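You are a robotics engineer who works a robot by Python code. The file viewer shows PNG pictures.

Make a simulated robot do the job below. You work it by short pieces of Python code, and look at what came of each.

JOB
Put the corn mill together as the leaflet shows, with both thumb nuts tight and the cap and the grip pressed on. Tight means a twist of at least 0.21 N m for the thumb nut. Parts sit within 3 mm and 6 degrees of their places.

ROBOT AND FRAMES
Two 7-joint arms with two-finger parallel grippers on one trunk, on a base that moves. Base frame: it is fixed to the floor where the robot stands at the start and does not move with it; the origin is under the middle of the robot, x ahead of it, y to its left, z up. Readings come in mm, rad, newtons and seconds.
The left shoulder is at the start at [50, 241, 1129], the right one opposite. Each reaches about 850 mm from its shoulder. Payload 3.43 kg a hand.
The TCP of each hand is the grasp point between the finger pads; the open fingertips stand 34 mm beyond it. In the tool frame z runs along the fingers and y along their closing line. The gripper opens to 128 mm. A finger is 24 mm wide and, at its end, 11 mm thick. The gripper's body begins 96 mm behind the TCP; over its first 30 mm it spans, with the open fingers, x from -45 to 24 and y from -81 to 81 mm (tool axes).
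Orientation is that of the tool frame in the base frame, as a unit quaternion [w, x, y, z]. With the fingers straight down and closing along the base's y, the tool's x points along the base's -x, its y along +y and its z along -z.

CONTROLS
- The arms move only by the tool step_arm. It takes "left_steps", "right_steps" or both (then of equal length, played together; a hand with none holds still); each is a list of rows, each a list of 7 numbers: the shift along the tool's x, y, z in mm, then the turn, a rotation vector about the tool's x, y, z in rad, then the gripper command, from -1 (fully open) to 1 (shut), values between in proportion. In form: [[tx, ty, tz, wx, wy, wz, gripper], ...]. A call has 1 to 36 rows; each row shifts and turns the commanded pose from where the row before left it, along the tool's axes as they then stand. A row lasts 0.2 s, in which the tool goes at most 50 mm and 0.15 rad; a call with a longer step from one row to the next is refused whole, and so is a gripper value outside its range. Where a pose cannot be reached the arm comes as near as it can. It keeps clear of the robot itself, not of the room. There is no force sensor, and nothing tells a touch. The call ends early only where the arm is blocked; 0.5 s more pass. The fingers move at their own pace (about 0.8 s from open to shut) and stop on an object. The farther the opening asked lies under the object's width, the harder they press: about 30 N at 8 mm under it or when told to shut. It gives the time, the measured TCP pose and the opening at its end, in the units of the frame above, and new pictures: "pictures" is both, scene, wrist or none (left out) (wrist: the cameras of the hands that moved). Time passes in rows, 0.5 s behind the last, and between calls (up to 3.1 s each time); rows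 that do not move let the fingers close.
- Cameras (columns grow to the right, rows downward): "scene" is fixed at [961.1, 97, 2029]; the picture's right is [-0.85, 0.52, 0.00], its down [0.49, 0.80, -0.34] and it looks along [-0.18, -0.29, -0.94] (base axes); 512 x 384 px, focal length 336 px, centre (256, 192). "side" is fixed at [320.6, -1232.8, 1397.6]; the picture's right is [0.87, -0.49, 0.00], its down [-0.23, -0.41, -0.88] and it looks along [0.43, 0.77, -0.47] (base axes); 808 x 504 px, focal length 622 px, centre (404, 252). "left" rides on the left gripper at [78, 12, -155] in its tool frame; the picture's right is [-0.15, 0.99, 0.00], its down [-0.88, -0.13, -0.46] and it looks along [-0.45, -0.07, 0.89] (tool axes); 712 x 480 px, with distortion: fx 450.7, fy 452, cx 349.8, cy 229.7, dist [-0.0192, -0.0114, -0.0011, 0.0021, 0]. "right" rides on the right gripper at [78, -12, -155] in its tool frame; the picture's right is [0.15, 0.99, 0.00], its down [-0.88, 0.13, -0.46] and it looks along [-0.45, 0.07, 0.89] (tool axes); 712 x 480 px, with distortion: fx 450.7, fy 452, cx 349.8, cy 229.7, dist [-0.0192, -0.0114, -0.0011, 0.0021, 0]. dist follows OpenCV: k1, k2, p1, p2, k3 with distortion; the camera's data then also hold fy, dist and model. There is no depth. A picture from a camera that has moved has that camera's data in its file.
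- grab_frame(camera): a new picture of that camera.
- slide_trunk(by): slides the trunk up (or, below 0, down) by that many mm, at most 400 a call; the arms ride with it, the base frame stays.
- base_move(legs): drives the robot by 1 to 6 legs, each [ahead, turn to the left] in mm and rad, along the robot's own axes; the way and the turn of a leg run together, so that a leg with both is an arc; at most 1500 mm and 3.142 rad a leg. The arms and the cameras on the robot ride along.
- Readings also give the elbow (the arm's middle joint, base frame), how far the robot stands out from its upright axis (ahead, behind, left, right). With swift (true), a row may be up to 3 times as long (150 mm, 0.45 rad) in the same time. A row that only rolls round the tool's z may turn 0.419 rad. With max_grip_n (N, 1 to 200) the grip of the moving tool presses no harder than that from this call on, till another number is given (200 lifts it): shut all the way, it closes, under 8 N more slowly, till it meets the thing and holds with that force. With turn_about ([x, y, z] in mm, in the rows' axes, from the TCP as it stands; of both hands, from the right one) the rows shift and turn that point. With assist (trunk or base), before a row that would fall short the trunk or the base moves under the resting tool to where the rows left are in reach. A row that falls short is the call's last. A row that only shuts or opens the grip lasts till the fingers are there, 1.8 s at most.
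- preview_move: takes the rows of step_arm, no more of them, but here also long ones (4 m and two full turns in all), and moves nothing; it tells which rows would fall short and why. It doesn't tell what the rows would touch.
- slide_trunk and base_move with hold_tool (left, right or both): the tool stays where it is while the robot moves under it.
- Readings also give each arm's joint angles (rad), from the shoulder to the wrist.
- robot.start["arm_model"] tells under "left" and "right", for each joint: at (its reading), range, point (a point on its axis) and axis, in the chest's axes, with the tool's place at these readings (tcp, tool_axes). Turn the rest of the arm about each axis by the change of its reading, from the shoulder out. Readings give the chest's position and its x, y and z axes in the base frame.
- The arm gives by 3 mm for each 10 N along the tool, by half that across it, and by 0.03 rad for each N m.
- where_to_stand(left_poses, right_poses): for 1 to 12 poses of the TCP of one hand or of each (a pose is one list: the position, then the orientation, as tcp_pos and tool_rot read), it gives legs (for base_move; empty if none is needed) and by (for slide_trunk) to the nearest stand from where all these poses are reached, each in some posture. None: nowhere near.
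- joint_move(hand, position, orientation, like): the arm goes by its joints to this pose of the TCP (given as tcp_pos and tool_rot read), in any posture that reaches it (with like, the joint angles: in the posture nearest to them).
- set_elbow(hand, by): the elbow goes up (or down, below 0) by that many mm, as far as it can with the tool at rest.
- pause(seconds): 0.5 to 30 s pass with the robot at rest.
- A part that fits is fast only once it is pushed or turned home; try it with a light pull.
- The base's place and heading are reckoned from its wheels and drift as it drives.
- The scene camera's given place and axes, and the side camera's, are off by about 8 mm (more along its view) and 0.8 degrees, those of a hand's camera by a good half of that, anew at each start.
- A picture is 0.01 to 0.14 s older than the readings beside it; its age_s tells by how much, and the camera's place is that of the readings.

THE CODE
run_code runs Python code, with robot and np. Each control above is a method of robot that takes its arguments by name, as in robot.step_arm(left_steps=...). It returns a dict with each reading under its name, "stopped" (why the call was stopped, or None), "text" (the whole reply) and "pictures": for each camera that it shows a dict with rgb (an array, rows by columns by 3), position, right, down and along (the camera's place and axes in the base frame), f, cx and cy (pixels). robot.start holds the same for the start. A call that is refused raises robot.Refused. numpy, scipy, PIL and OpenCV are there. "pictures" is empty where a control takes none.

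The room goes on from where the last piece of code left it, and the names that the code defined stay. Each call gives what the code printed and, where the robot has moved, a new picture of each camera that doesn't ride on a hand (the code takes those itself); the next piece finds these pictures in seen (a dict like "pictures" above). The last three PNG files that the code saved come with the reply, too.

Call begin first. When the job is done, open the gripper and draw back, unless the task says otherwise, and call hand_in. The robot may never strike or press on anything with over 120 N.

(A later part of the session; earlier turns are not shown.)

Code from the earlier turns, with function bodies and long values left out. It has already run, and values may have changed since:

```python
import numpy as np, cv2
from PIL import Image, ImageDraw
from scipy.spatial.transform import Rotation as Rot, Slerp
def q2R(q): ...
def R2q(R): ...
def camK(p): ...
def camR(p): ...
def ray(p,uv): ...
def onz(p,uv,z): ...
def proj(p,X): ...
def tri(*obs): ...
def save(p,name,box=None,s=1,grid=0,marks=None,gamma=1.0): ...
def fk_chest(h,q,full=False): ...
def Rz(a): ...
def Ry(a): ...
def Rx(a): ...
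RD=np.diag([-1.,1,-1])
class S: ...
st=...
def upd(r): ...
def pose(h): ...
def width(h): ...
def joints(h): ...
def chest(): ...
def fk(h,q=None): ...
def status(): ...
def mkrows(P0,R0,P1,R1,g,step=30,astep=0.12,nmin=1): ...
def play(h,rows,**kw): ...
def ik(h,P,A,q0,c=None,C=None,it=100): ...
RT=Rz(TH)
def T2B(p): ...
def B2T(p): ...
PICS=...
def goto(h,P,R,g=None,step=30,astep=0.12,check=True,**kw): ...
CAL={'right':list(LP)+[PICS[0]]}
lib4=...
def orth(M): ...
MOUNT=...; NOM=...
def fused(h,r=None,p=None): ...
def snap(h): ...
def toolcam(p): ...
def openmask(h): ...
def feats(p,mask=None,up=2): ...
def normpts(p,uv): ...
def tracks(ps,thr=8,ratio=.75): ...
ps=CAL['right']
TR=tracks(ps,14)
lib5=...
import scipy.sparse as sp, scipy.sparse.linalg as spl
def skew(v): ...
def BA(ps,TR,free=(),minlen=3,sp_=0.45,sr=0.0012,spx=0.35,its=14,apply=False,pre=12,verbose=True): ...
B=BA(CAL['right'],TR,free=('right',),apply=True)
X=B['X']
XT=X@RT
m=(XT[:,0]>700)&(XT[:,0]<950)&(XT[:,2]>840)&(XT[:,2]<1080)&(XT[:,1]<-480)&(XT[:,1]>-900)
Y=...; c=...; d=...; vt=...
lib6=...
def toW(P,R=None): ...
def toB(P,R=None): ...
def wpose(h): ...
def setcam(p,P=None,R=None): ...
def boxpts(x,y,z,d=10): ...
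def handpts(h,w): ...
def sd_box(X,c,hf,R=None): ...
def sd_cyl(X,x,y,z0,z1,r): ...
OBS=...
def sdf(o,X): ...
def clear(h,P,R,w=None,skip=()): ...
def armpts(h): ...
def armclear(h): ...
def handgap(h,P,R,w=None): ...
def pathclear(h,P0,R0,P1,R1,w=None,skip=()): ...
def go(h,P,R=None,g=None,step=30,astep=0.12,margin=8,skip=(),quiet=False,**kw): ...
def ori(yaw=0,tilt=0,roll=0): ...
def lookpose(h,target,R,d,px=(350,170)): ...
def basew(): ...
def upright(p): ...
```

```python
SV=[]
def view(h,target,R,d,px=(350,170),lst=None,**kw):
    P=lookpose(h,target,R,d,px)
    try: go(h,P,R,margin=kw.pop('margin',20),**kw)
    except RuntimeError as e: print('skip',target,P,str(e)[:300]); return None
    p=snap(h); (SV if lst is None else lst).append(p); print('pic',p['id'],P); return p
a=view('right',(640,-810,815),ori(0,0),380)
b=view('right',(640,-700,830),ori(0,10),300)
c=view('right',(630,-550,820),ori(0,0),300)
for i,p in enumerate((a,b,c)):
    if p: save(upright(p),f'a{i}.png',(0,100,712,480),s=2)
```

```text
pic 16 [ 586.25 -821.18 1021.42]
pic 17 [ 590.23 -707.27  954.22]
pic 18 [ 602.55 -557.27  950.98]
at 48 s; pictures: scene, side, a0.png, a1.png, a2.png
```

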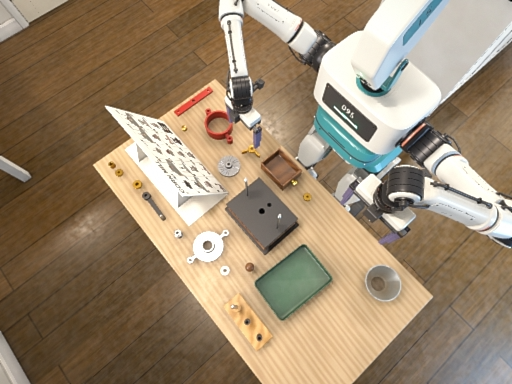

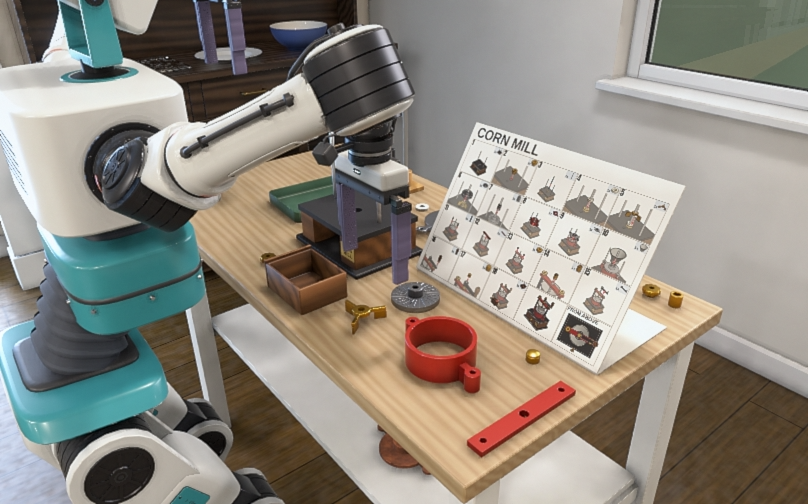

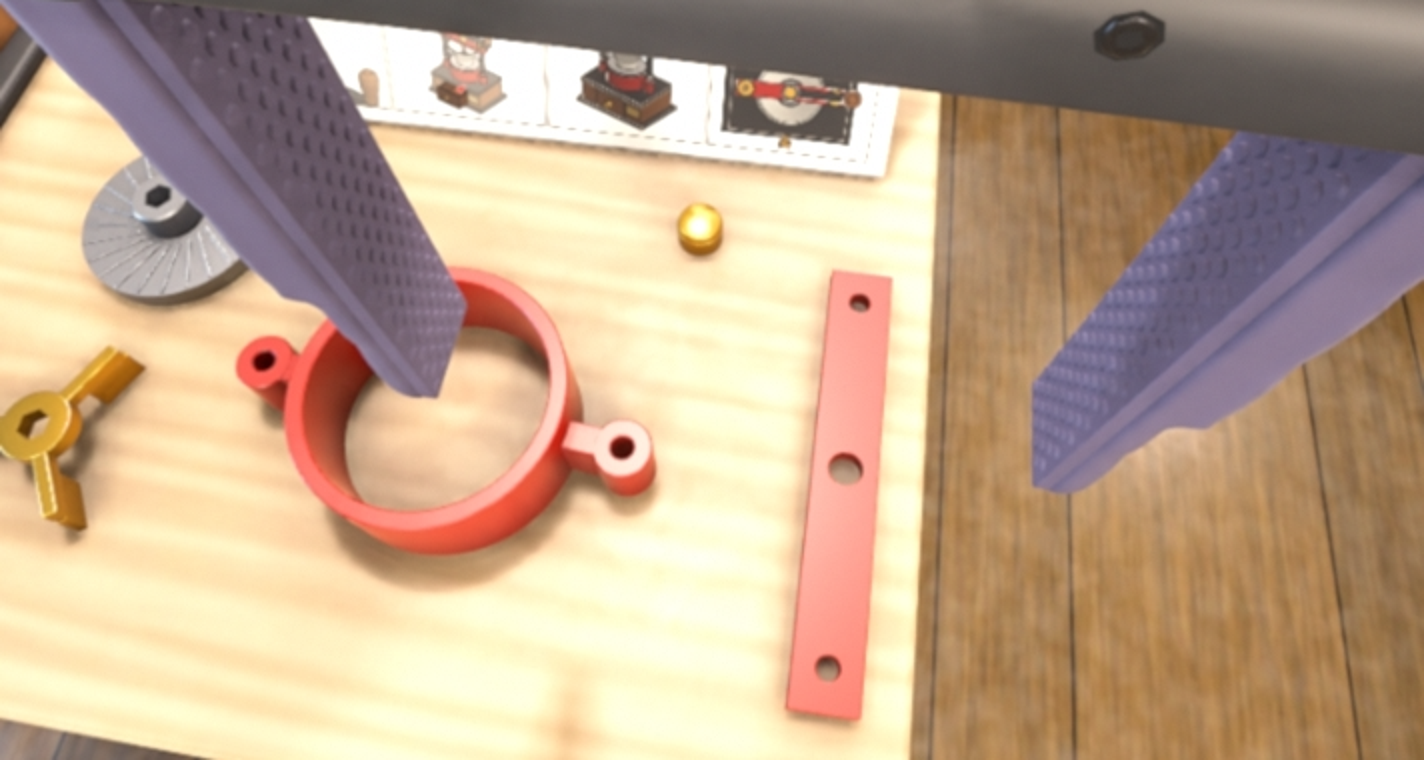

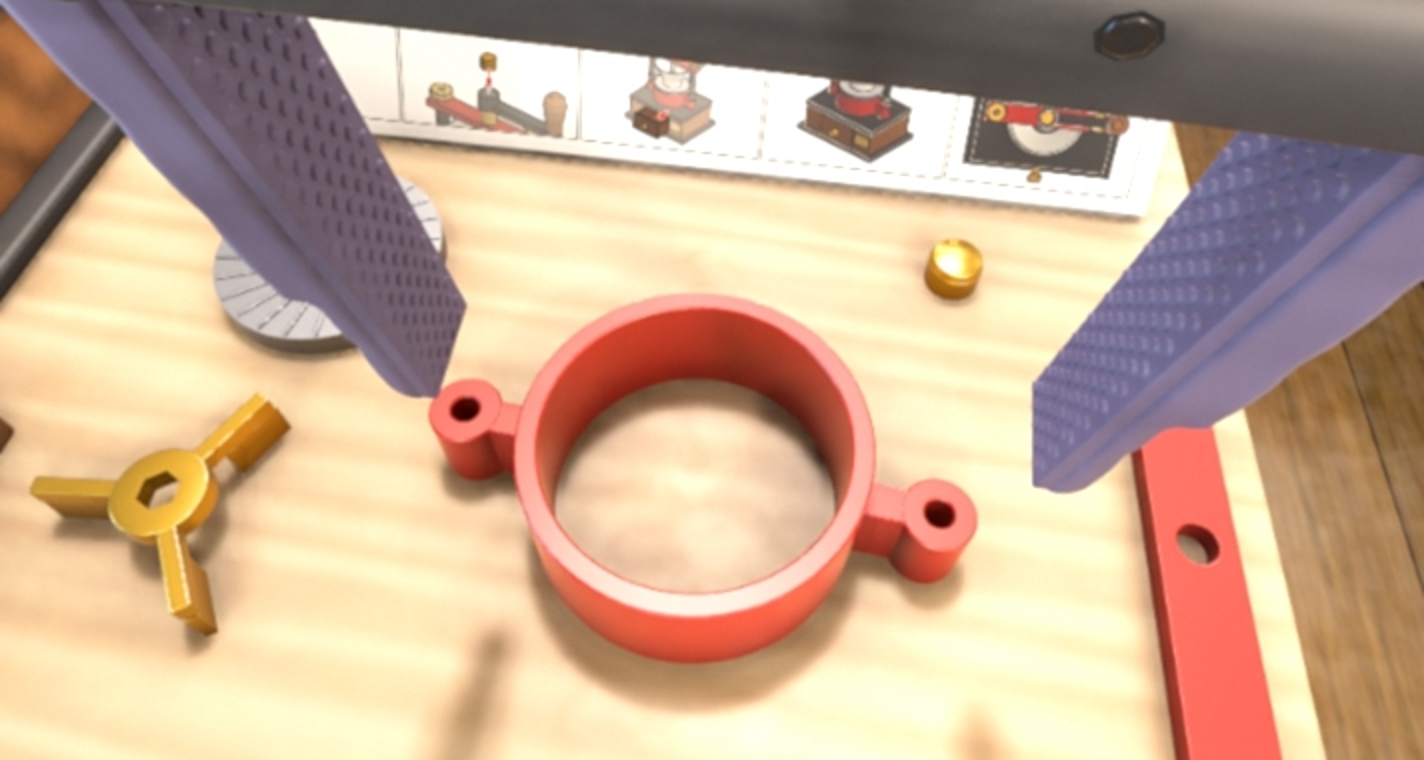

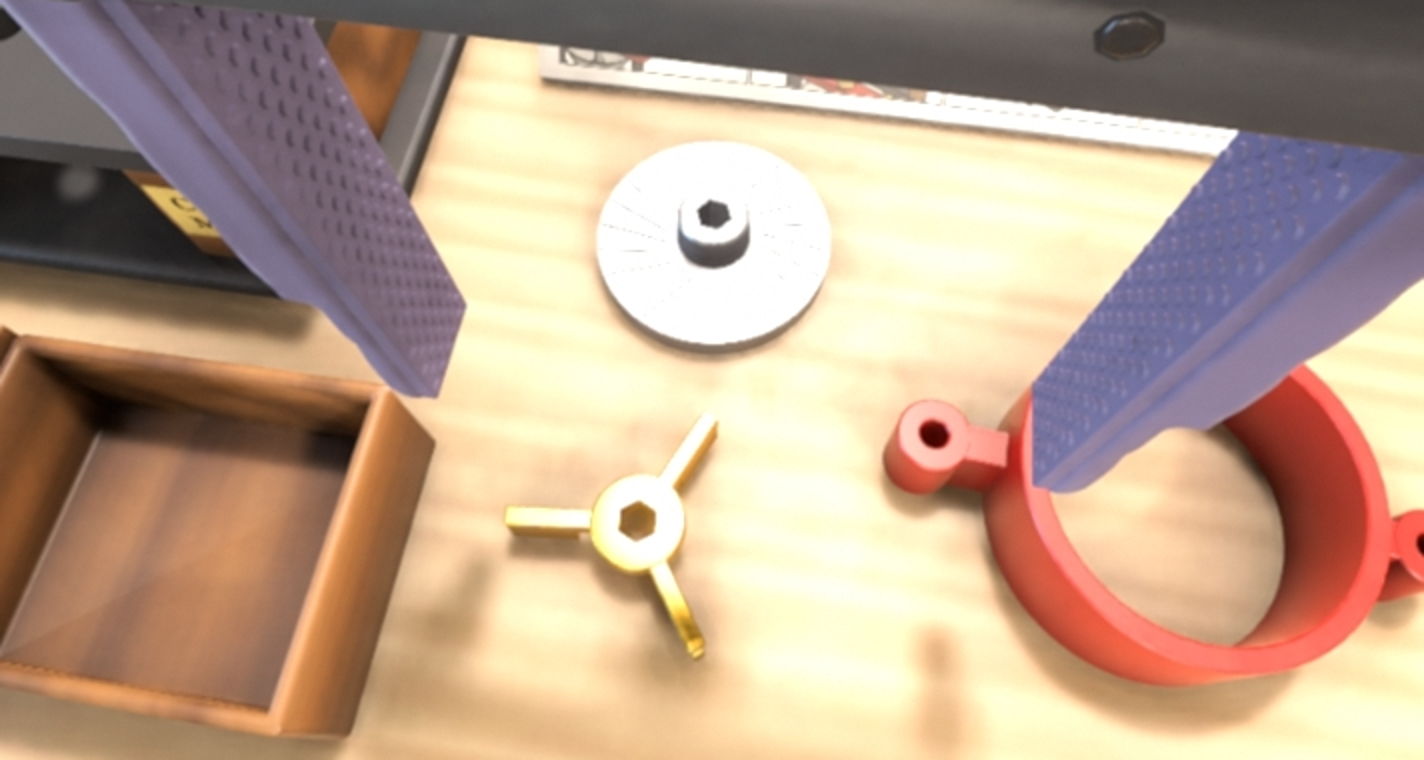

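```python
go('right',[600,-557,1060],ori(0,20))
a=view('right',(700,-620,840),ori(0,35),330)
b=view('right',(740,-330,930),ori(30,30),400)
c=view('right',(560,-370,830),ori(0,0),400)
for i,p in enumerate((a,b,c)):
    if p: save(upright(p),f'a{i}.png',(0,100,712,480),s=2)
```

```text
skip (700, -620, 840) [ 578.08 -628.73  949.06] PREVIEW: right hand would fall short: row 2, 3, 4, 5 (row 2: joint 4 at its end (1 is at the shoulder); short by 7.0 mm and 0.017 rad; the last pose is in reach with the trunk moved by -150.0 mm; with assist the robot looks for a place from which the rows are in reach)
pic 19 [ 603.28 -422.97 1094.94]
skip (560, -370, 830) [ 499.67 -382.16 1055.29] PREVIEW: right hand would fall short: row 6, 7 (row 6: joint 2 at its end (1 is at the shoulder); short by 10.0 mm and 0.052 rad; another posture of the arm reaches the last pose; with assist the robot looks for a place from which the rows are in reach)
at 51 s; pictures: scene, side, a1.png
```

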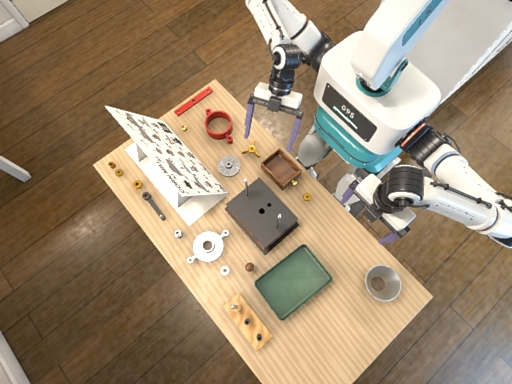

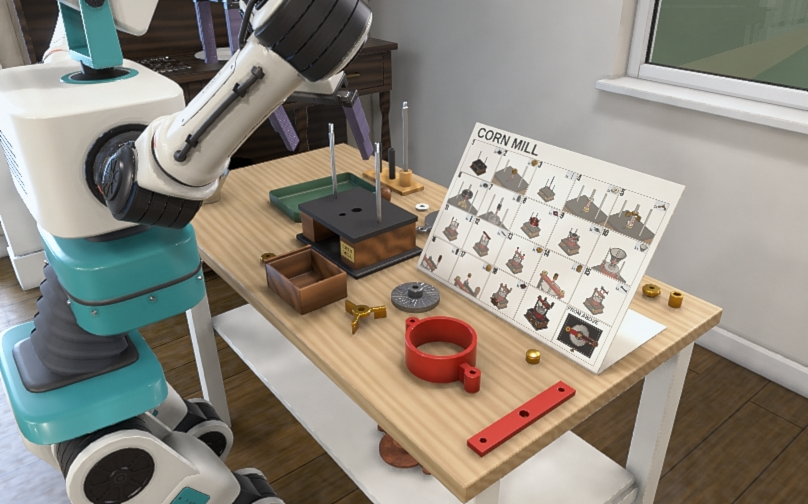

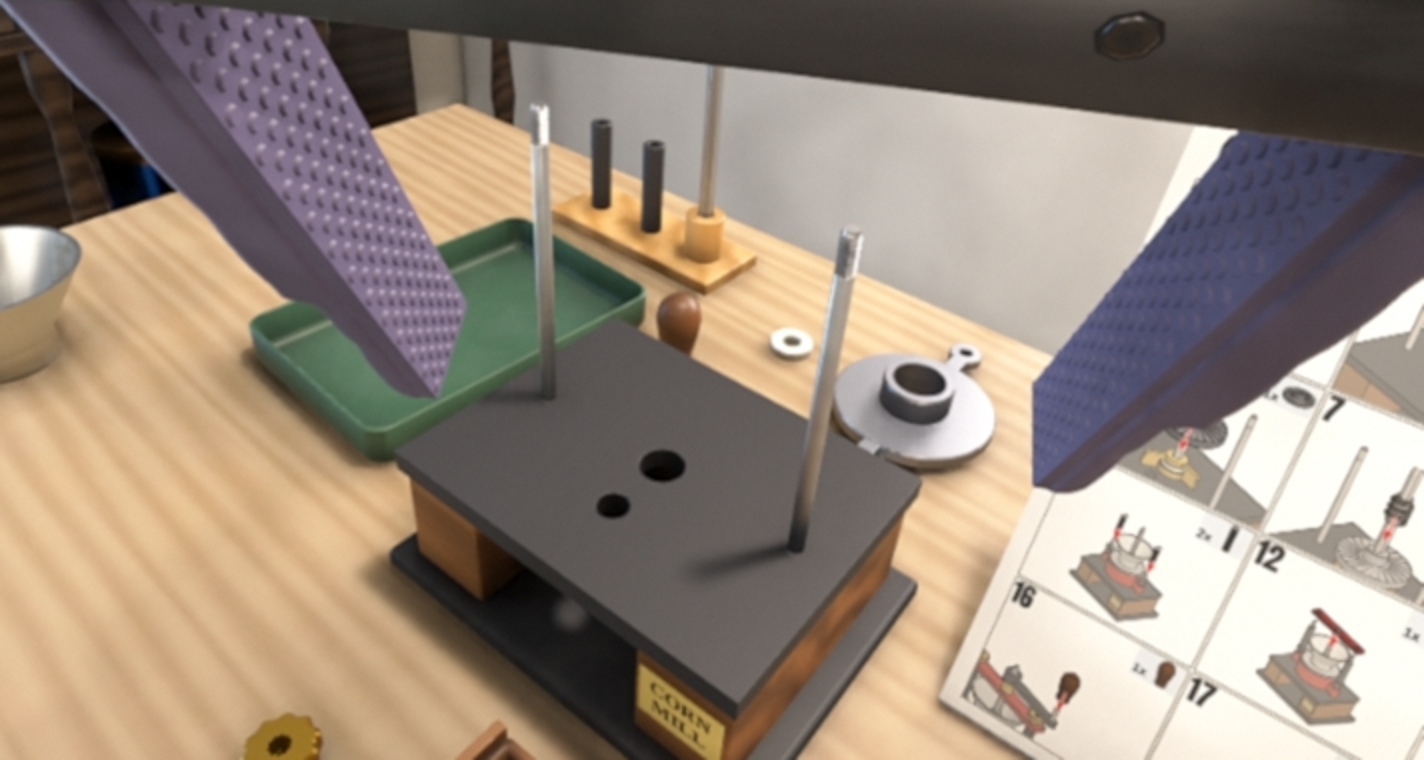

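```python
view('right',(850,-620,930),ori(0,35),340)
go('right',[640,-800,1130],ori(0,15))
LV=[]
for tg,o,d in [((760,-300,890),ori(-20,10),430),((800,-480,900),ori(-45,30),440),((850,-560,940),ori(-60,35),400),((850,-560,940),ori(-35,40),400),((850,-560,940),ori(-80,35,-20),420),((850,-560,940),ori(-10,30,-30),430),((830,-560,920),ori(-45,15),440),((850,-560,940),ori(-55,55),440)]:
    view('left',tg,o,d,lst=LV)
ims=[cv2.resize(upright(p),None,fx=.5,fy=.5,interpolation=cv2.INTER_AREA) for p in LV]
while len(ims)%4: ims.append(ims[0]*0)
Image.fromarray(np.vstack([np.hstack(ims[i:i+4]) for i in range(0,len(ims),4)])).save('a.png'); status()
```

```text
pic 20 [ 719.98 -629.22 1044.9 ]
pic 21 [ 662.1  -254.56 1124.67]
pic 22 [ 673.29 -339.57 1090.24]
pic 23 [ 770.59 -406.93 1089.8 ]
skip (850, -560, 940) [ 703.18 -447.71 1074.21] too close (-0.7, 'finger', 'postR', np.float64(1.0))
skip (850, -560, 940) [ 908.05 -368.52 1087.1 ] PREVIEW: left hand would fall short: row 4, 5, 6 (row 4: the arm is stretched; short by 9.0 mm and 0.035 rad; no clear posture reaches the last pose from here; it does with the base 200.0 mm ahead and 0.0 to the left; with assist the robot looks for a place from which the rows are in reach)
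skip (850, -560, 940) [ 713.26 -400.96 1090.76] too close (13.7, 'finger', 'postR', np.float64(1.0))
skip (830, -560, 920) [ 742.66 -458.93 1152.64] PREVIEW: left hand would fall short: row 4 (row 4: the arm would meet the robot's body; short by 6.0 mm and 0.035 rad; the last pose is in reach with the trunk moved by 100.0 mm; with assist the robot looks for a place from which the rows are in reach)
skip (850, -560, 940) [ 713.64 -348.34 1032.58] too close (7.7, 'finger', 'postL', np.float64(1.0))
left [827.1, -277.8, 1088.7] [0.27, 0.408, 0.863, -0.129] w 127.7 q [1.965, 0.216, -1.616, 1.403, 1.848, -1.075, 0.171] el [575.8, 74.0, 1246.1]
right [760.8, -687.6, 1130.6] [0.131, -0.083, 0.988, 0.01] w 128.1 q [-0.243, 1.784, 0.813, 1.648, 1.787, -1.848, 0.236] el [461.1, -786.9, 1204.2]
base [290.0, -264.5, 0.163] chest [292.3, -264.6, 1127.8] trunk [-299.0, 102.0] out [606.0, 280.0, 347.0, 600.0] t 60.4
at 60 s; pictures: scene, side, a.png
```

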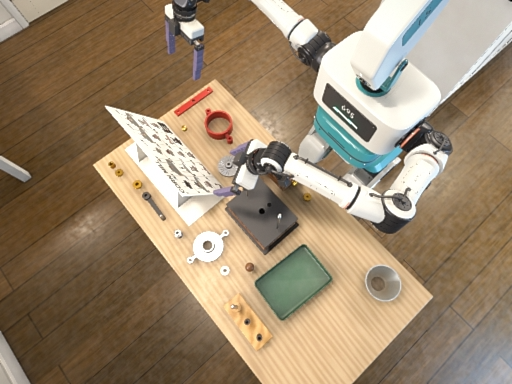

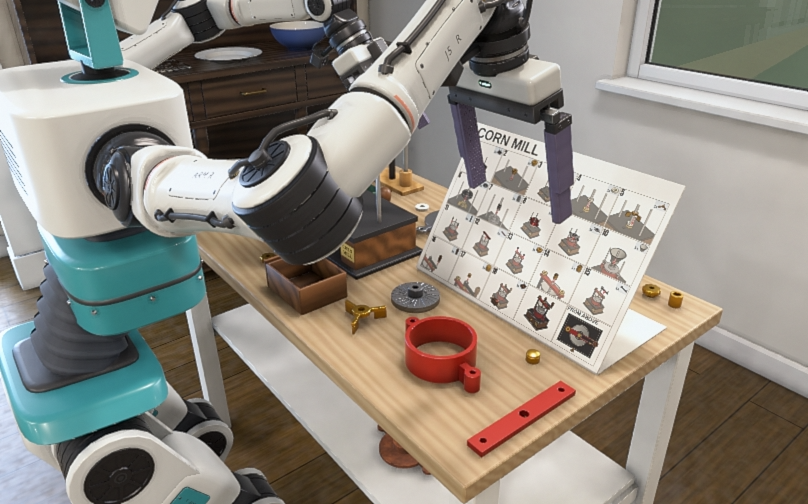

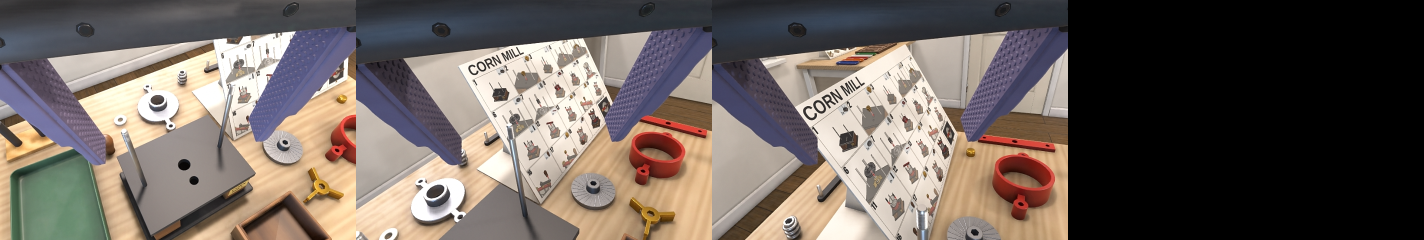

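```python
def tryat(h,P,R,lst,**kw):
    try: go(h,P,R,margin=kw.pop('margin',20),**kw)
    except RuntimeError as e: print('skip',P,str(e)[:200]); return None
    p=snap(h); lst.append(p); print('pic',p['id']); return p
def aim(h,cam,target,roll,px=(350,170)):
    cam=np.array(cam,float); d=np.array(target,float)-cam; 
    yaw=np.degrees(np.arctan2(d[1],d[0])); dep=np.degrees(np.arctan2(np.hypot(d[0],d[1]),-d[2]))
    R=ori(yaw,0); v=R@MOUNT[h][1]@np.array([(px[0]-349.8)/450.7,(px[1]-229.7)/452,1]); v/=np.linalg.norm(v)
    R=Rz(np.radians(yaw)-np.arctan2(v[1],v[0]))@R; v0=np.degrees(np.arctan2(np.hypot(v[0],v[1]),-v[2]))
    ax=Rz(np.radians(yaw))@np.array([0,-1.,0]); R=Rot.from_rotvec(ax*np.radians(dep-v0)).as_matrix()@R
    R=Rot.from_rotvec(d/np.linalg.norm(d)*np.radians(roll)).as_matrix()@R
    return cam-R@MOUNT[h][0],R
for cam,tg,roll in [((640,-330,1240),(850,-560,940),0),((640,-330,1240),(850,-560,940),40),((620,-330,1250),(850,-560,940),80),((590,-340,1250),(850,-560,940),-35),((600,-300,1260),(850,-540,940),-70),((570,-350,1200),(860,-570,960),0),((650,-230,1260),(760,-330,900),0),((560,-230,1230),(720,-310,900),20),((560,-120,1200),(740,-310,900),-20)]:
    P,R=aim('left',cam,tg,roll); tryat('left',P,R,LV)
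ims=[cv2.resize(upright(p),None,fx=.5,fy=.5,interpolation=cv2.INTER_AREA) for p in LV]
while len(ims)%4: ims.append(ims[0]*0)
Image.fromarray(np.vstack([np.hstack(ims[i:i+4]) for i in range(0,len(ims),4)])).save('a.png'); status()
```

```text
pic 24
pic 25
pic 26
pic 27
pic 28
pic 29
pic 30
skip [ 646.17 -281.72 1087.96] too close (18.8, 'finger', 'postL', np.float64(0.33))
skip [ 653.94 -208.7  1083.46] too close (14.8, 'finger', 'postL', np.float64(0.2))
left [749.8, -170.0, 1108.8] [0.022, 0.21, 0.977, -0.008] w 127.7 q [2.157, 0.197, -1.723, 1.293, 2.115, -1.658, 0.499] el [549.2, 62.0, 1295.5]
right [760.5, -687.2, 1131.5] [0.131, -0.082, 0.988, 0.01] w 128.1 q [-0.243, 1.787, 0.815, 1.642, 1.789, -1.85, 0.234] el [460.0, -785.9, 1201.0]
base [290.0, -264.5, 0.163] chest [292.7, -265.5, 1126.6] trunk [-299.0, 102.0] out [523.0, 280.0, 347.0, 600.0] t 74.3
at 74 s; pictures: scene, side, a.png
```

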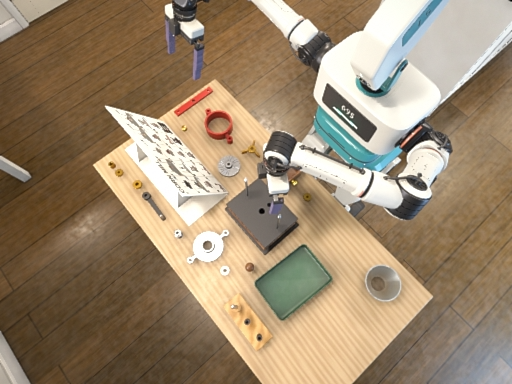

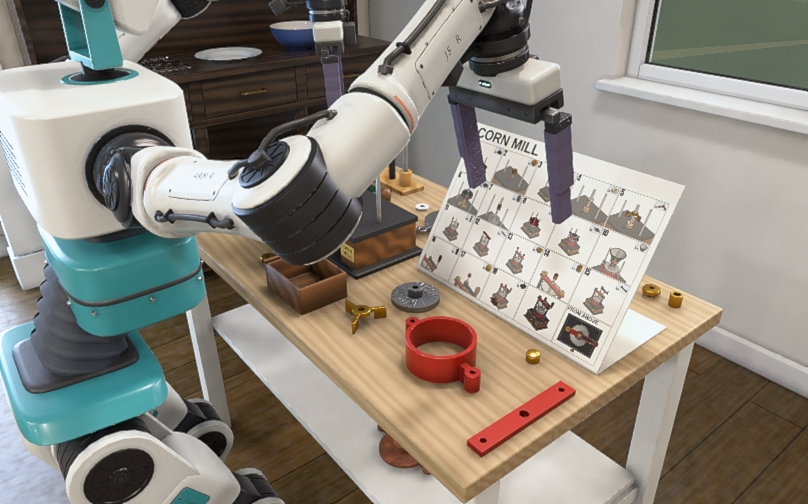

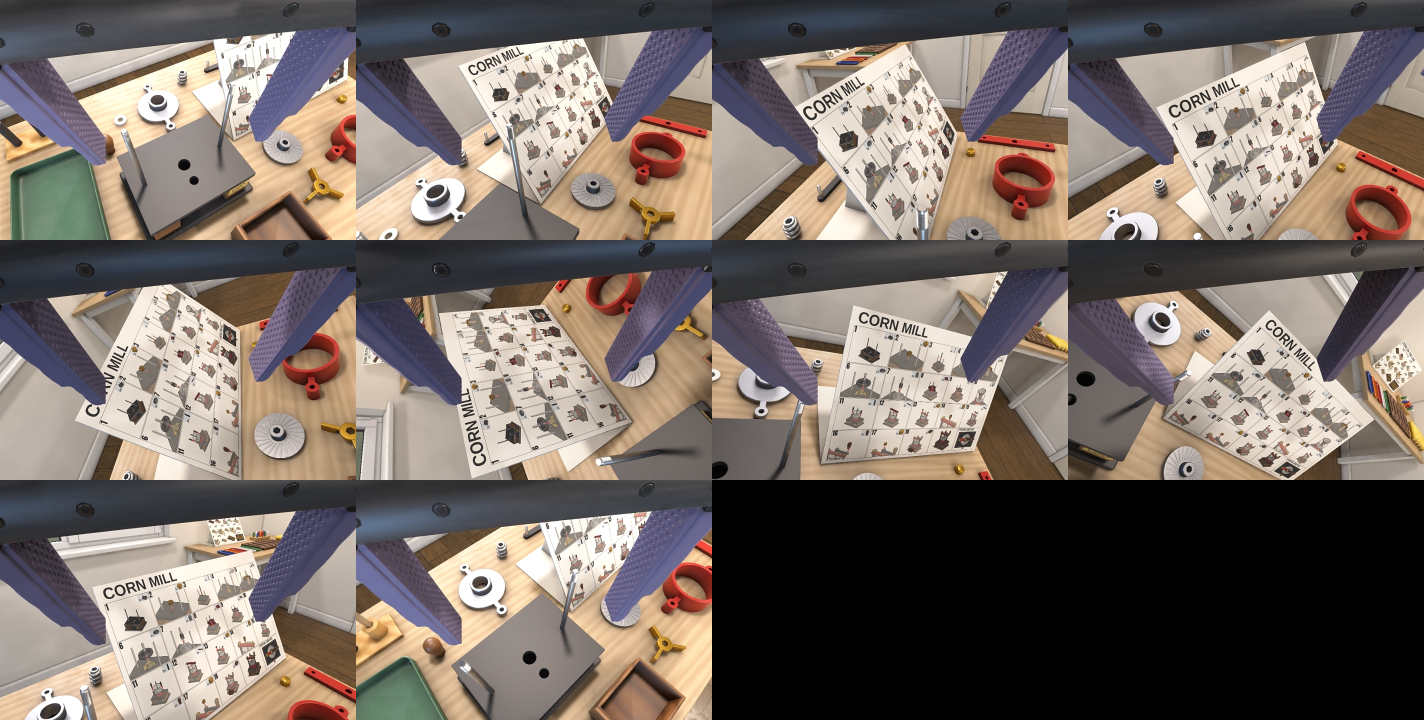

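```python
tryat('left',[650,-150,1150],ori(-10,10),LV)
ps=SV+LV
for p in ps: feats(p)
TR2=tracks(ps,14); print(len(TR2),np.bincount([len(t) for t in TR2]))
B2=BA(ps,TR2,free=('left',),apply=True,pre=16); print(B2['dev'],np.bincount(B2['oi']))
TR2=tracks(ps,3,.8)
B2=BA(ps,TR2,free=('left',),apply=True,pre=4); print(np.bincount(B2['oi']))
```

```text
pic 31
1476 [  0   0 719 260 161 111  89  60  43  16   9   6   2]
pts 664 obs 3243 median px 0.19 pose dev rms [0.3  0.31 0.33 0.76 0.7  0.66]
left mount [  76.73   11.3  -146.83] drot(mrad) [ 2.29 -1.36  3.55] sd [0.26 0.27 0.35 0.58 0.59 0.84]
[[ 0.46 -0.14  0.11 -0.3  -1.04 -0.3 ]
 [-0.39  0.47 -0.29  0.61  1.02  0.12]
 [ 0.01  0.    0.01  0.01 -0.02 -0.  ]
 [-0.56 -0.37 -0.49 -0.07  1.37 -1.13]
 [-0.16 -0.19  0.61  0.27 -0.03 -0.03]
 [ 0.26 -0.3   0.2  -0.45  0.11 -0.06]
 [ 0.02 -0.03  0.03 -0.5  -0.99  0.78]
 [-0.11  0.2  -0.18  1.72  0.77  0.4 ]
 [ 0.05 -0.47 -0.31 -0.94 -0.74 -1.09]
 [ 0.1   0.1   0.24  0.48  0.18 -0.45]
 [ 0.18  0.5   0.42  0.14 -0.33  1.04]
 [ 0.42  0.55  0.31  1.44  0.69  0.2 ]
 [-0.21  0.3   0.08 -0.5  -0.04 -0.34]
 [ 0.29 -0.36 -0.57 -0.04 -0.42  1.  ]
 [-0.51 -0.04 -0.43 -0.81  0.15 -1.04]
 [ 0.14 -0.21  0.28 -1.11 -0.96  0.39]] [ 10  11   1  83 149 115 305 249 367 332 381 337 379 334 121  69]
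pts 746 obs 3643 median px 0.19 pose dev rms [0.27 0.32 0.33 0.78 0.71 0.7 ]
left mount [  76.6    11.25 -146.71] drot(mrad) [ 2.58 -1.22  3.09] sd [0.26 0.27 0.34 0.57 0.58 0.82]
[  9  11   1 102 188 128 337 291 410 366 421 378 407 378 144  72]
at 76 s; pictures: scene, side
```

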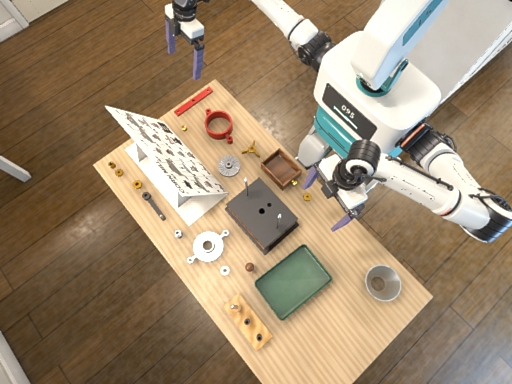

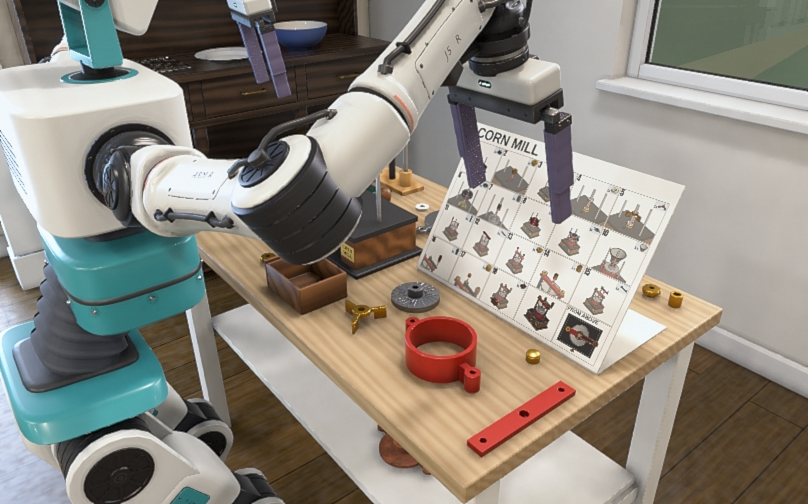

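```python
lib7=r'''
from scipy.ndimage import map_coordinates, gaussian_filter
def projN(p,X):
    X=np.asarray(X,float); c=(X-p['position'])@camR(p); n=c[...,:2]/c[...,2:]; k1,k2,p1,p2,k3=p.get('dist',np.zeros(5))
    x,y=n[...,0],n[...,1]; r2=x*x+y*y; f=1+k1*r2+k2*r2**2
    xd=x*f+2*p1*x*y+p2*(r2+2*x*x); yd=y*f+p1*(r2+2*y*y)+2*p2*x*y
    return np.stack([xd*p['f']+p['cx'],yd*p.get('fy',p['f'])+p['cy']],-1)
def ortho(p,cx,cy,z,half,s=6,grid=10,marks=None,gamma=1.,label=''):
    "top view: +x(u) up, +y(v) left"
    hx,hy=(half,half) if np.isscalar(half) else half
    xs=cx+hx-(np.arange(int(2*hx*s))+.5)/s; ys=cy+hy-(np.arange(int(2*hy*s))+.5)/s
    G=np.stack(np.broadcast_arrays(xs[:,None],ys[None,:],z),-1); uv=projN(p,G).astype(np.float32)
    a=cv2.remap(p['rgb'],uv[...,0],uv[...,1],cv2.INTER_CUBIC)
    if gamma!=1: a=(255*(a/255.)**gamma).astype(np.uint8)
    im=Image.fromarray(a); d=ImageDraw.Draw(im); T=lambda x,y:((cy+hy-y)*s-.5,(cx+hx-x)*s-.5)
    if grid:
        gx=np.arange(np.ceil((cx-hx)/grid),(cx+hx)/grid)*grid; gy=np.arange(np.ceil((cy-hy)/grid),(cy+hy)/grid)*grid
        for x in gx:
            d.text((2,T(x,0)[1]-5),str(int(x)),fill=(0,255,255))
            for y in gy:
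                u,v=T(x,y); d.line([(u-2,v),(u+2,v)],fill=(0,200,255)); d.line([(u,v-2),(u,v+2)],fill=(0,200,255))
        for y in gy: d.text((T(0,y)[0]-10,2),str(int(y)),fill=(0,255,255))
    for m in marks or []:
        for q in np.atleast_2d(m):
            q=np.array(q,float)
            if len(q)==3: q=p['position']+(q-p['position'])*(z-p['position'][2])/(q[2]-p['position'][2])
            u,v=T(q[0],q[1]); d.ellipse([u-1,v-1,u+1,v+1],fill=(0,255,0))
    d.text((40,im.height-14),f"{p.get('id','')} {label}",fill=(255,0,255))
    return im
def tile(ims,name='a.png',nc=None):
    ims=[i for i in ims if i is not None]; nc=nc or len(ims); w=max(i.width for i in ims);h=max(i.height for i in ims)
    T=Image.new('RGB',(w*nc,h*((len(ims)+nc-1)//nc)))
    for k,i in enumerate(ims): T.paste(i,((k%nc)*w,(k//nc)*h))
    T.save(name)
# curves: (points Nx3, tangents Nx3)
def circ(c,r,R=None,a0=0,a1=360,n=None):
    n=n or 48; a=np.radians(a0+(a1-a0)*(np.arange(n)+.5)/n); R=np.eye(3) if R is None else R
    return np.array(c,float)+r*np.c_[np.cos(a),np.sin(a),0*a]@R.T, np.c_[-np.sin(a),np.cos(a),0*a]@R.T
def arc(p,c,r,side='near',R=None,span=170,n=24):
    R=np.eye(3) if R is None else R; v=R.T@(p['position']-np.array(c,float)); a=np.degrees(np.arctan2(v[1],v[0]))+(0 if side=='near' else 180)
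    return circ(c,r,R,a-span/2,a+span/2,n)
def seg(a,b,n=12,trim=.08):
    a=np.array(a,float);b=np.array(b,float); s=np.linspace(trim,1-trim,n)[:,None]; return a+(b-a)*s, np.tile((b-a)/np.linalg.norm(b-a),(n,1))
def sil(p,a,b,r,n=12,sides=(1,-1)):
    a=np.array(a,float);b=np.array(b,float); ax=(b-a)/np.linalg.norm(b-a); v=p['position']-a; v-=ax*(v@ax); D=np.linalg.norm(v); v/=D; w=np.cross(ax,v); out=[]
    for s in sides:
        o=r*(v*r/D+s*w*np.sqrt(1-(r/D)**2)); out.append(seg(a+o,b+o,n,0.0) if s==1 else seg(b+o,a+o,n,0.0))
    return out
def hexa(c,af,ang,R=None,n=5):
    R=np.eye(3) if R is None else R; V=[np.array(c,float)+R@np.array([np.cos(t),np.sin(t),0])*af/np.sqrt(3) for t in np.radians(ang+60*np.arange(7))]
    return [seg(V[i],V[i+1],n,.2) for i in range(6)]
def _cat(cs): return np.vstack([c[0] for c in cs]),np.vstack([c[1] for c in cs])
def fit(model,x0,pics,fix=(),search=(6,4,2.5,2,1.5,1.5),masks=None,prior=None,minc=4,verbose=True):
    names=list(x0); free=[k for k in names if k not in fix]; x=dict(x0)
    for p in pics:
        if 'sm' not in p: p['sm']=gaussian_filter(p['rgb'].astype(np.float32),(.5,.5,0))
    def allp(x): return [projN(p,_cat(model(x,p))[0]) for p in pics]
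    for S in search:
        data=[]
        for k,p in enumerate(pics):
            X,T=_cat(model(x,p)); uv=projN(p,X); t=projN(p,X+T*.05)-uv; t/=np.linalg.norm(t,axis=1)[:,None]; nn=np.c_[-t[:,1],t[:,0]]
            s=np.arange(-S-1,S+1.01,.25); Q=uv[:,None]+nn[:,None]*s[None,:,None]
            V=np.stack([map_coordinates(p['sm'][...,c],[Q[...,1],Q[...,0]],order=1,mode='nearest') for c in range(3)],-1)
            G=np.linalg.norm(V[:,4:]-V[:,:-4],axis=2); ss=s[2:-2]
            pk=np.zeros_like(G,bool); pk[:,1:-1]=(G[:,1:-1]>=G[:,:-2])&(G[:,1:-1]>G[:,2:])
            sc=G*pk*np.exp(-.5*(ss/(S*.9))**2); j=sc.argmax(1).clip(1,G.shape[1]-2); i=np.arange(len(j)); a,b,c=G[i,j-1],G[i,j],G[i,j+1]
            off=ss[j]+.25*np.clip(.5*(a-c)/np.minimum(a-2*b+c,-1e-6),-1,1)
            ok=(sc.max(1)>0)&(b>minc)&(uv[:,0]>3)&(uv[:,0]<p['rgb'].shape[1]-4)&(uv[:,1]>3)&(uv[:,1]<p['rgb'].shape[0]-4)
            m=p.get('mask') if masks is None else masks[k]
            if m is None and 'h' in p and p['r'][p['h']+'_width']>120: m=openmask(p['h'])
            if m is not None: ok&=m[uv[:,1].clip(0,479).astype(int),uv[:,0].clip(0,711).astype(int)]>0
            data.append((uv+nn*off[:,None],nn,ok*np.minimum(1,b/20.)))
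        tg=np.vstack([d[0] for d in data]);nn=np.vstack([d[1] for d in data]);w0=np.concatenate([d[2] for d in data])
        res=lambda x:((np.vstack(allp(x))-tg)*nn).sum(1)
        for it in range(3):
            r=res(x); J=np.array([(res({**x,k:x[k]+.01})-r)/.01 for k in free]).T
            w=w0/(1+(r/max(.5,S/3))**2); H=J.T@(J*w[:,None]); g=J.T@(w*r)
            for i,k in enumerate(free):
                sg=(prior or {}).get(k,30.); H[i,i]+=1/sg**2; g[i]+=(x[k]-x0[k])/sg**2
            d=-np.linalg.solve(H,g)
            for k,v in zip(free,d): x[k]+=v
    r=res(x); inl=(w0>0)&(np.abs(r)<1); sd=np.sqrt(np.diag(np.linalg.inv(H)))
    x={k:float(v) for k,v in x.items()}
    if verbose: print(' '.join(f"{k}={x[k]:.2f}"+(f"(±{sd[free.index(k)]:.2f})" if k in free and sd[free.index(k)]>.4 else '') for k in names),f'| inl {inl.sum()}/{len(r)} rms {np.sqrt((r[inl]**2).mean()):.2f}')
    return x
def show(p,curves=None,center=None,half=60,s=None,size=420,flip=True,gamma=1.,grid=0):
    uv=projN(p,_cat(curves)[0]) if curves else None
    if center is None:
        c=(uv.min(0)+uv.max(0))/2; half=max(15,(uv.max(0)-uv.min(0)).max()/2*1.25)
    else: c=projN(p,np.array(center,float)) if len(center)==3 else np.array(center)
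    half=int(half); c=np.round(c); s=size/(2*half)
    im=save(p,None,(c[0]-half,c[1]-half,c[0]+half,c[1]+half),s,grid=grid,marks=None if uv is None else [uv],gamma=gamma)
    if flip and not grid: im=im.rotate(180)
    ImageDraw.Draw(im).text((4,im.height-12),str(p.get('id','')),fill=(255,0,255)); return im
'''
open('lib7.py','w').write(lib7); exec(lib7)
ims=[]
for p in (PICS[17],PICS[21]):
    q=toolcam(p); w=p['r'][p['h']+'_width']/2
    for k in(-1,1):
        cs=[seg((-12,k*w,-10),(-12,k*w,34),20,0),seg((12,k*w,-10),(12,k*w,34),20,0),seg((-12,k*w,34),(12,k*w,34),12,0),seg((12,k*w,34),(12,k*(w+11),34),6,0)]
        ims.append(show(q,cs,size=360,flip=False))
tile(ims,'a.png')
tile([ortho(PICS[i],745,-315,880,(100,120),3,20) for i in (30,21)],'b.png')
```

```text
at 76 s; pictures: a.png, b.png
```

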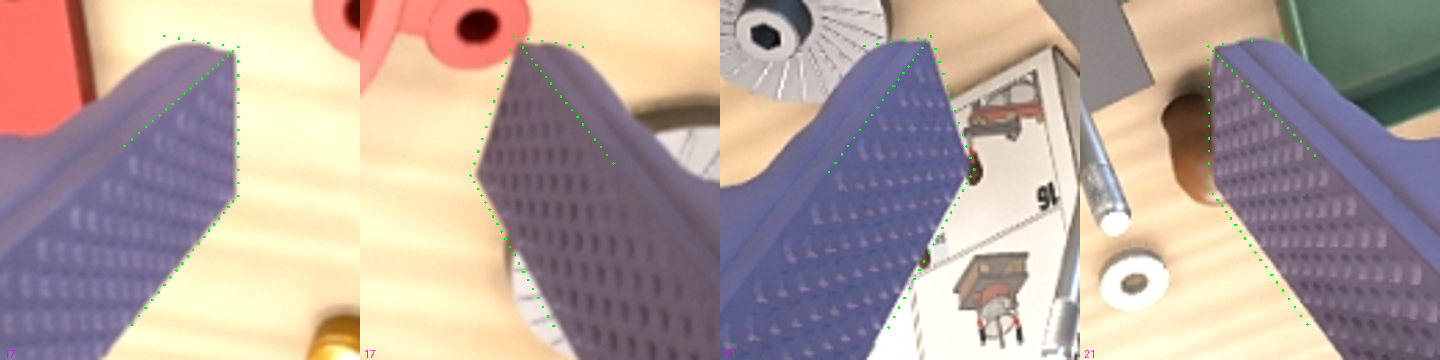

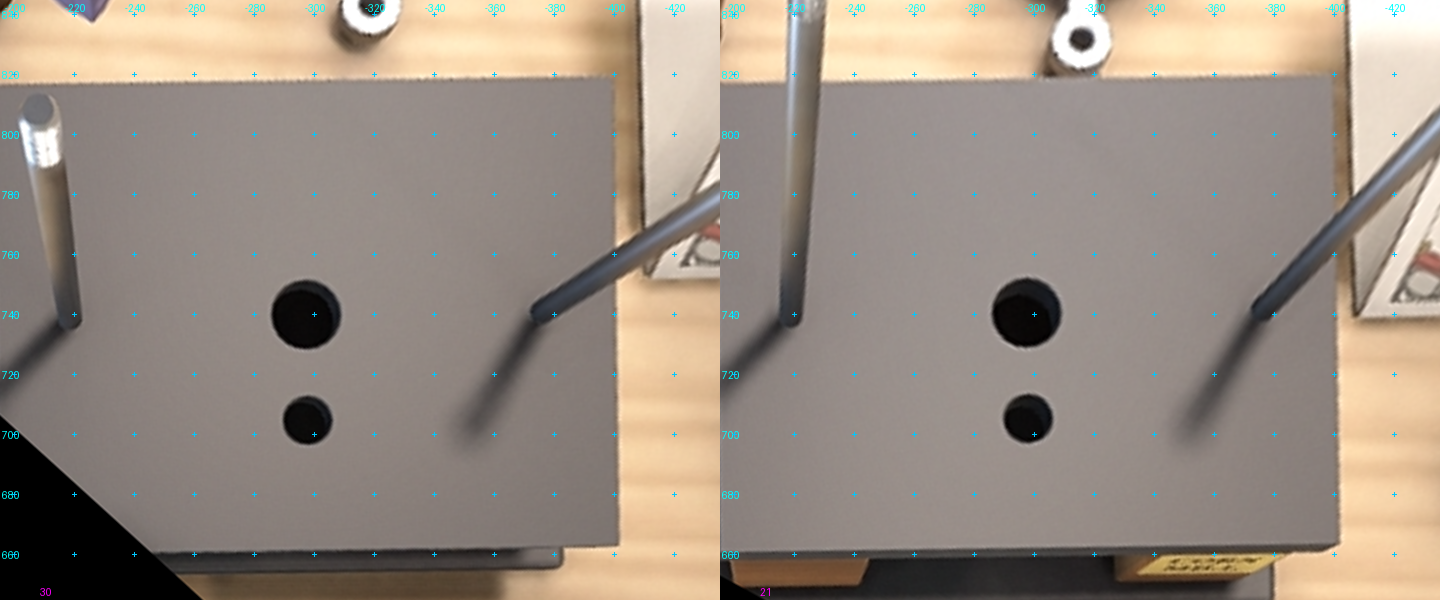

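```python
def m_plate(x,p):
    R=Rz(np.radians(x['yaw'])); c=np.array([x['x'],x['y'],x['z']]); L=lambda a,b,z=0:c+R@np.array([a,b,z])
    return [circ(c,x['r']),circ(L(-x['d'],0),x['r2'],n=24),seg(L(x['hx'],-x['hy']),L(x['hx'],x['hy']),30)]+[seg(L(-x['hx'],k*x['hy']),L(x['hx'],k*x['hy']),20) for k in(-1,1)]
mp=[PICS[i] for i in (19,21,30,31)]
xp=fit(m_plate,dict(x=740,y=-297.5,z=881,yaw=.5,r=11.5,d=35,r2=8.2,hx=78,hy=103),mp)
def m_post(x,p):
    return sil(p,(x['x'],x['y'],890),(x['x'],x['y'],1010),x['r'],40)
xl=fit(m_post,dict(x=739.3,y=-219,r=4),mp); xr=fit(m_post,dict(x=740.7,y=-376,r=4),mp+[PICS[22],PICS[27]])
ims=[]
for p,x in ((PICS[19],xl),(PICS[21],xl),(PICS[22],xr),(PICS[23],xr),(PICS[19],xr),(PICS[26],xr)):
    c=np.array([x['x'],x['y'],1030]); ims.append(show(p,[circ(c+[0,0,k],4,n=12) for k in(-20,-10,0,10)],size=240))
tile(ims,'a.png')
tile([ortho(PICS[17],620,-710,855,(70,100),3.5,20),ortho(PICS[16],620,-710,855,(70,100),3.5,20)],'b.png')
```

```text
x=739.37 y=-296.56 z=883.09 yaw=0.74 r=11.37 d=34.93 r2=7.99 hx=77.49 hy=102.60 | inl 540/568 rms 0.28
x=738.24 y=-218.56 r=3.93 | inl 302/320 rms 0.35
x=740.21 y=-374.20 r=3.91 | inl 384/480 rms 0.27
at 76 s; pictures: a.png, b.png
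```

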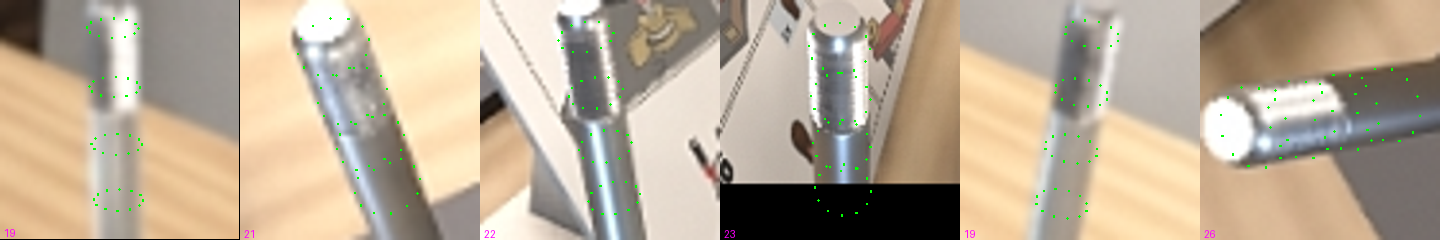

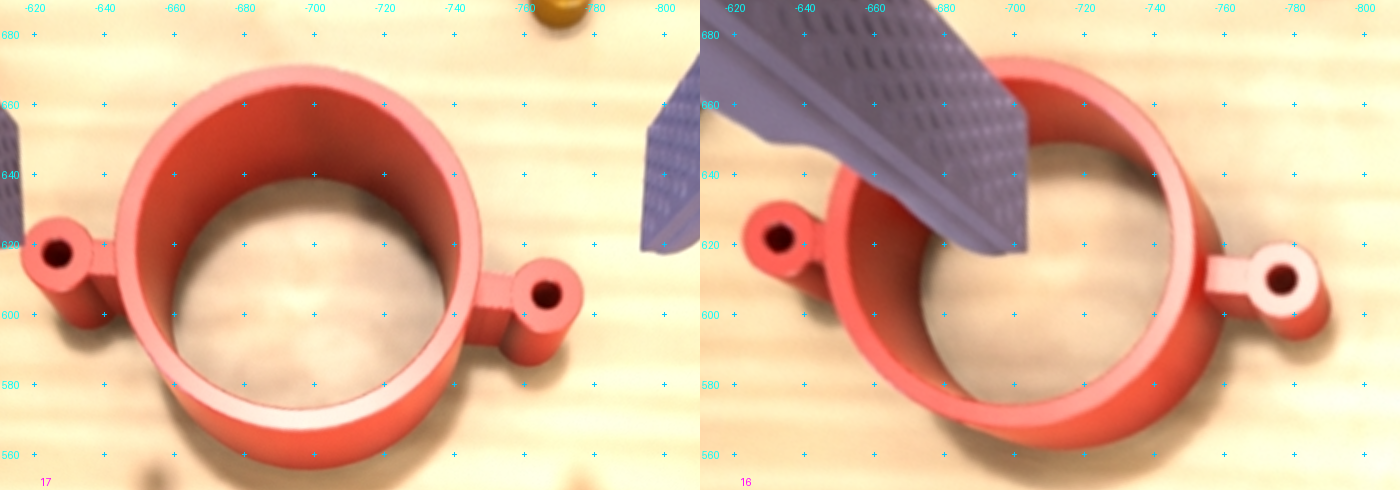

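```python
MILL=dict(x=739.3,y=-296.5,z=883.1,yaw=0.73)
OBS.update(mill=('box',(739.3,-296.5,848),(85,110,35.2)),postL=('cyl',738.3,-218.5,880,1043,5),postR=('cyl',740.3,-374.4,880,1043,5))
def px(p,cx,cy,z): return projN(p,np.array([cx,cy,z],float))
def trio(*a):
    return tri(*[(p,px(p,x,y,z)) for p,x,y,z in a])
print('earL',trio((PICS[17],617.5,-626.5,855),(PICS[16],621.5,-632.5,855)),'earR',trio((PICS[17],605.5,-766,855),(PICS[16],609.5,-776,855)))
def m_circ(x,p): return [circ((x['x'],x['y'],x['z']),x['r'])]
def m_2circ(x,p): return [circ((x['x'],x['y'],x['z']),x['r']),circ((x['x'],x['y'],x['z']),x['r2'])]
rp=[PICS[i] for i in (16,17,18,22,23,25)]
xr=fit(m_2circ,dict(x=619,y=-695.5,z=860,r=51,r2=45),rp)
xb=fit(lambda x,p:[arc(p,(xr['x'],xr['y'],x['z']),xr['r'],span=150)],dict(z=812),rp)
tile([ortho(PICS[i],695,-535,826,45,4,10,gamma=1.5) for i in (18,22,25,28)],'a.png')
tile([ortho(PICS[i],570,-535,838,45,4,10,gamma=1.5) for i in (18,17,21,31)],'b.png')
tile([ortho(PICS[i],610,-875,820,(105,30),3.5,10) for i in (16,22,23,24)]+[ortho(PICS[i],720,-785,826,(105,30),3.5,10) for i in (16,17)],'c.png')
```

```text
earL (array([ 629.59, -617.84,  831.41]), [0.22, 0.22]) earR (array([ 617.32, -771.69,  829.41]), [0.21, 0.21])
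x=617.26 y=-695.33 z=858.77 r=51.28 r2=45.66 | inl 196/576 rms 0.50
z=812.32(±0.52) | inl 49/144 rms 0.53
at 76 s; pictures: a.png, b.png, c.png
```

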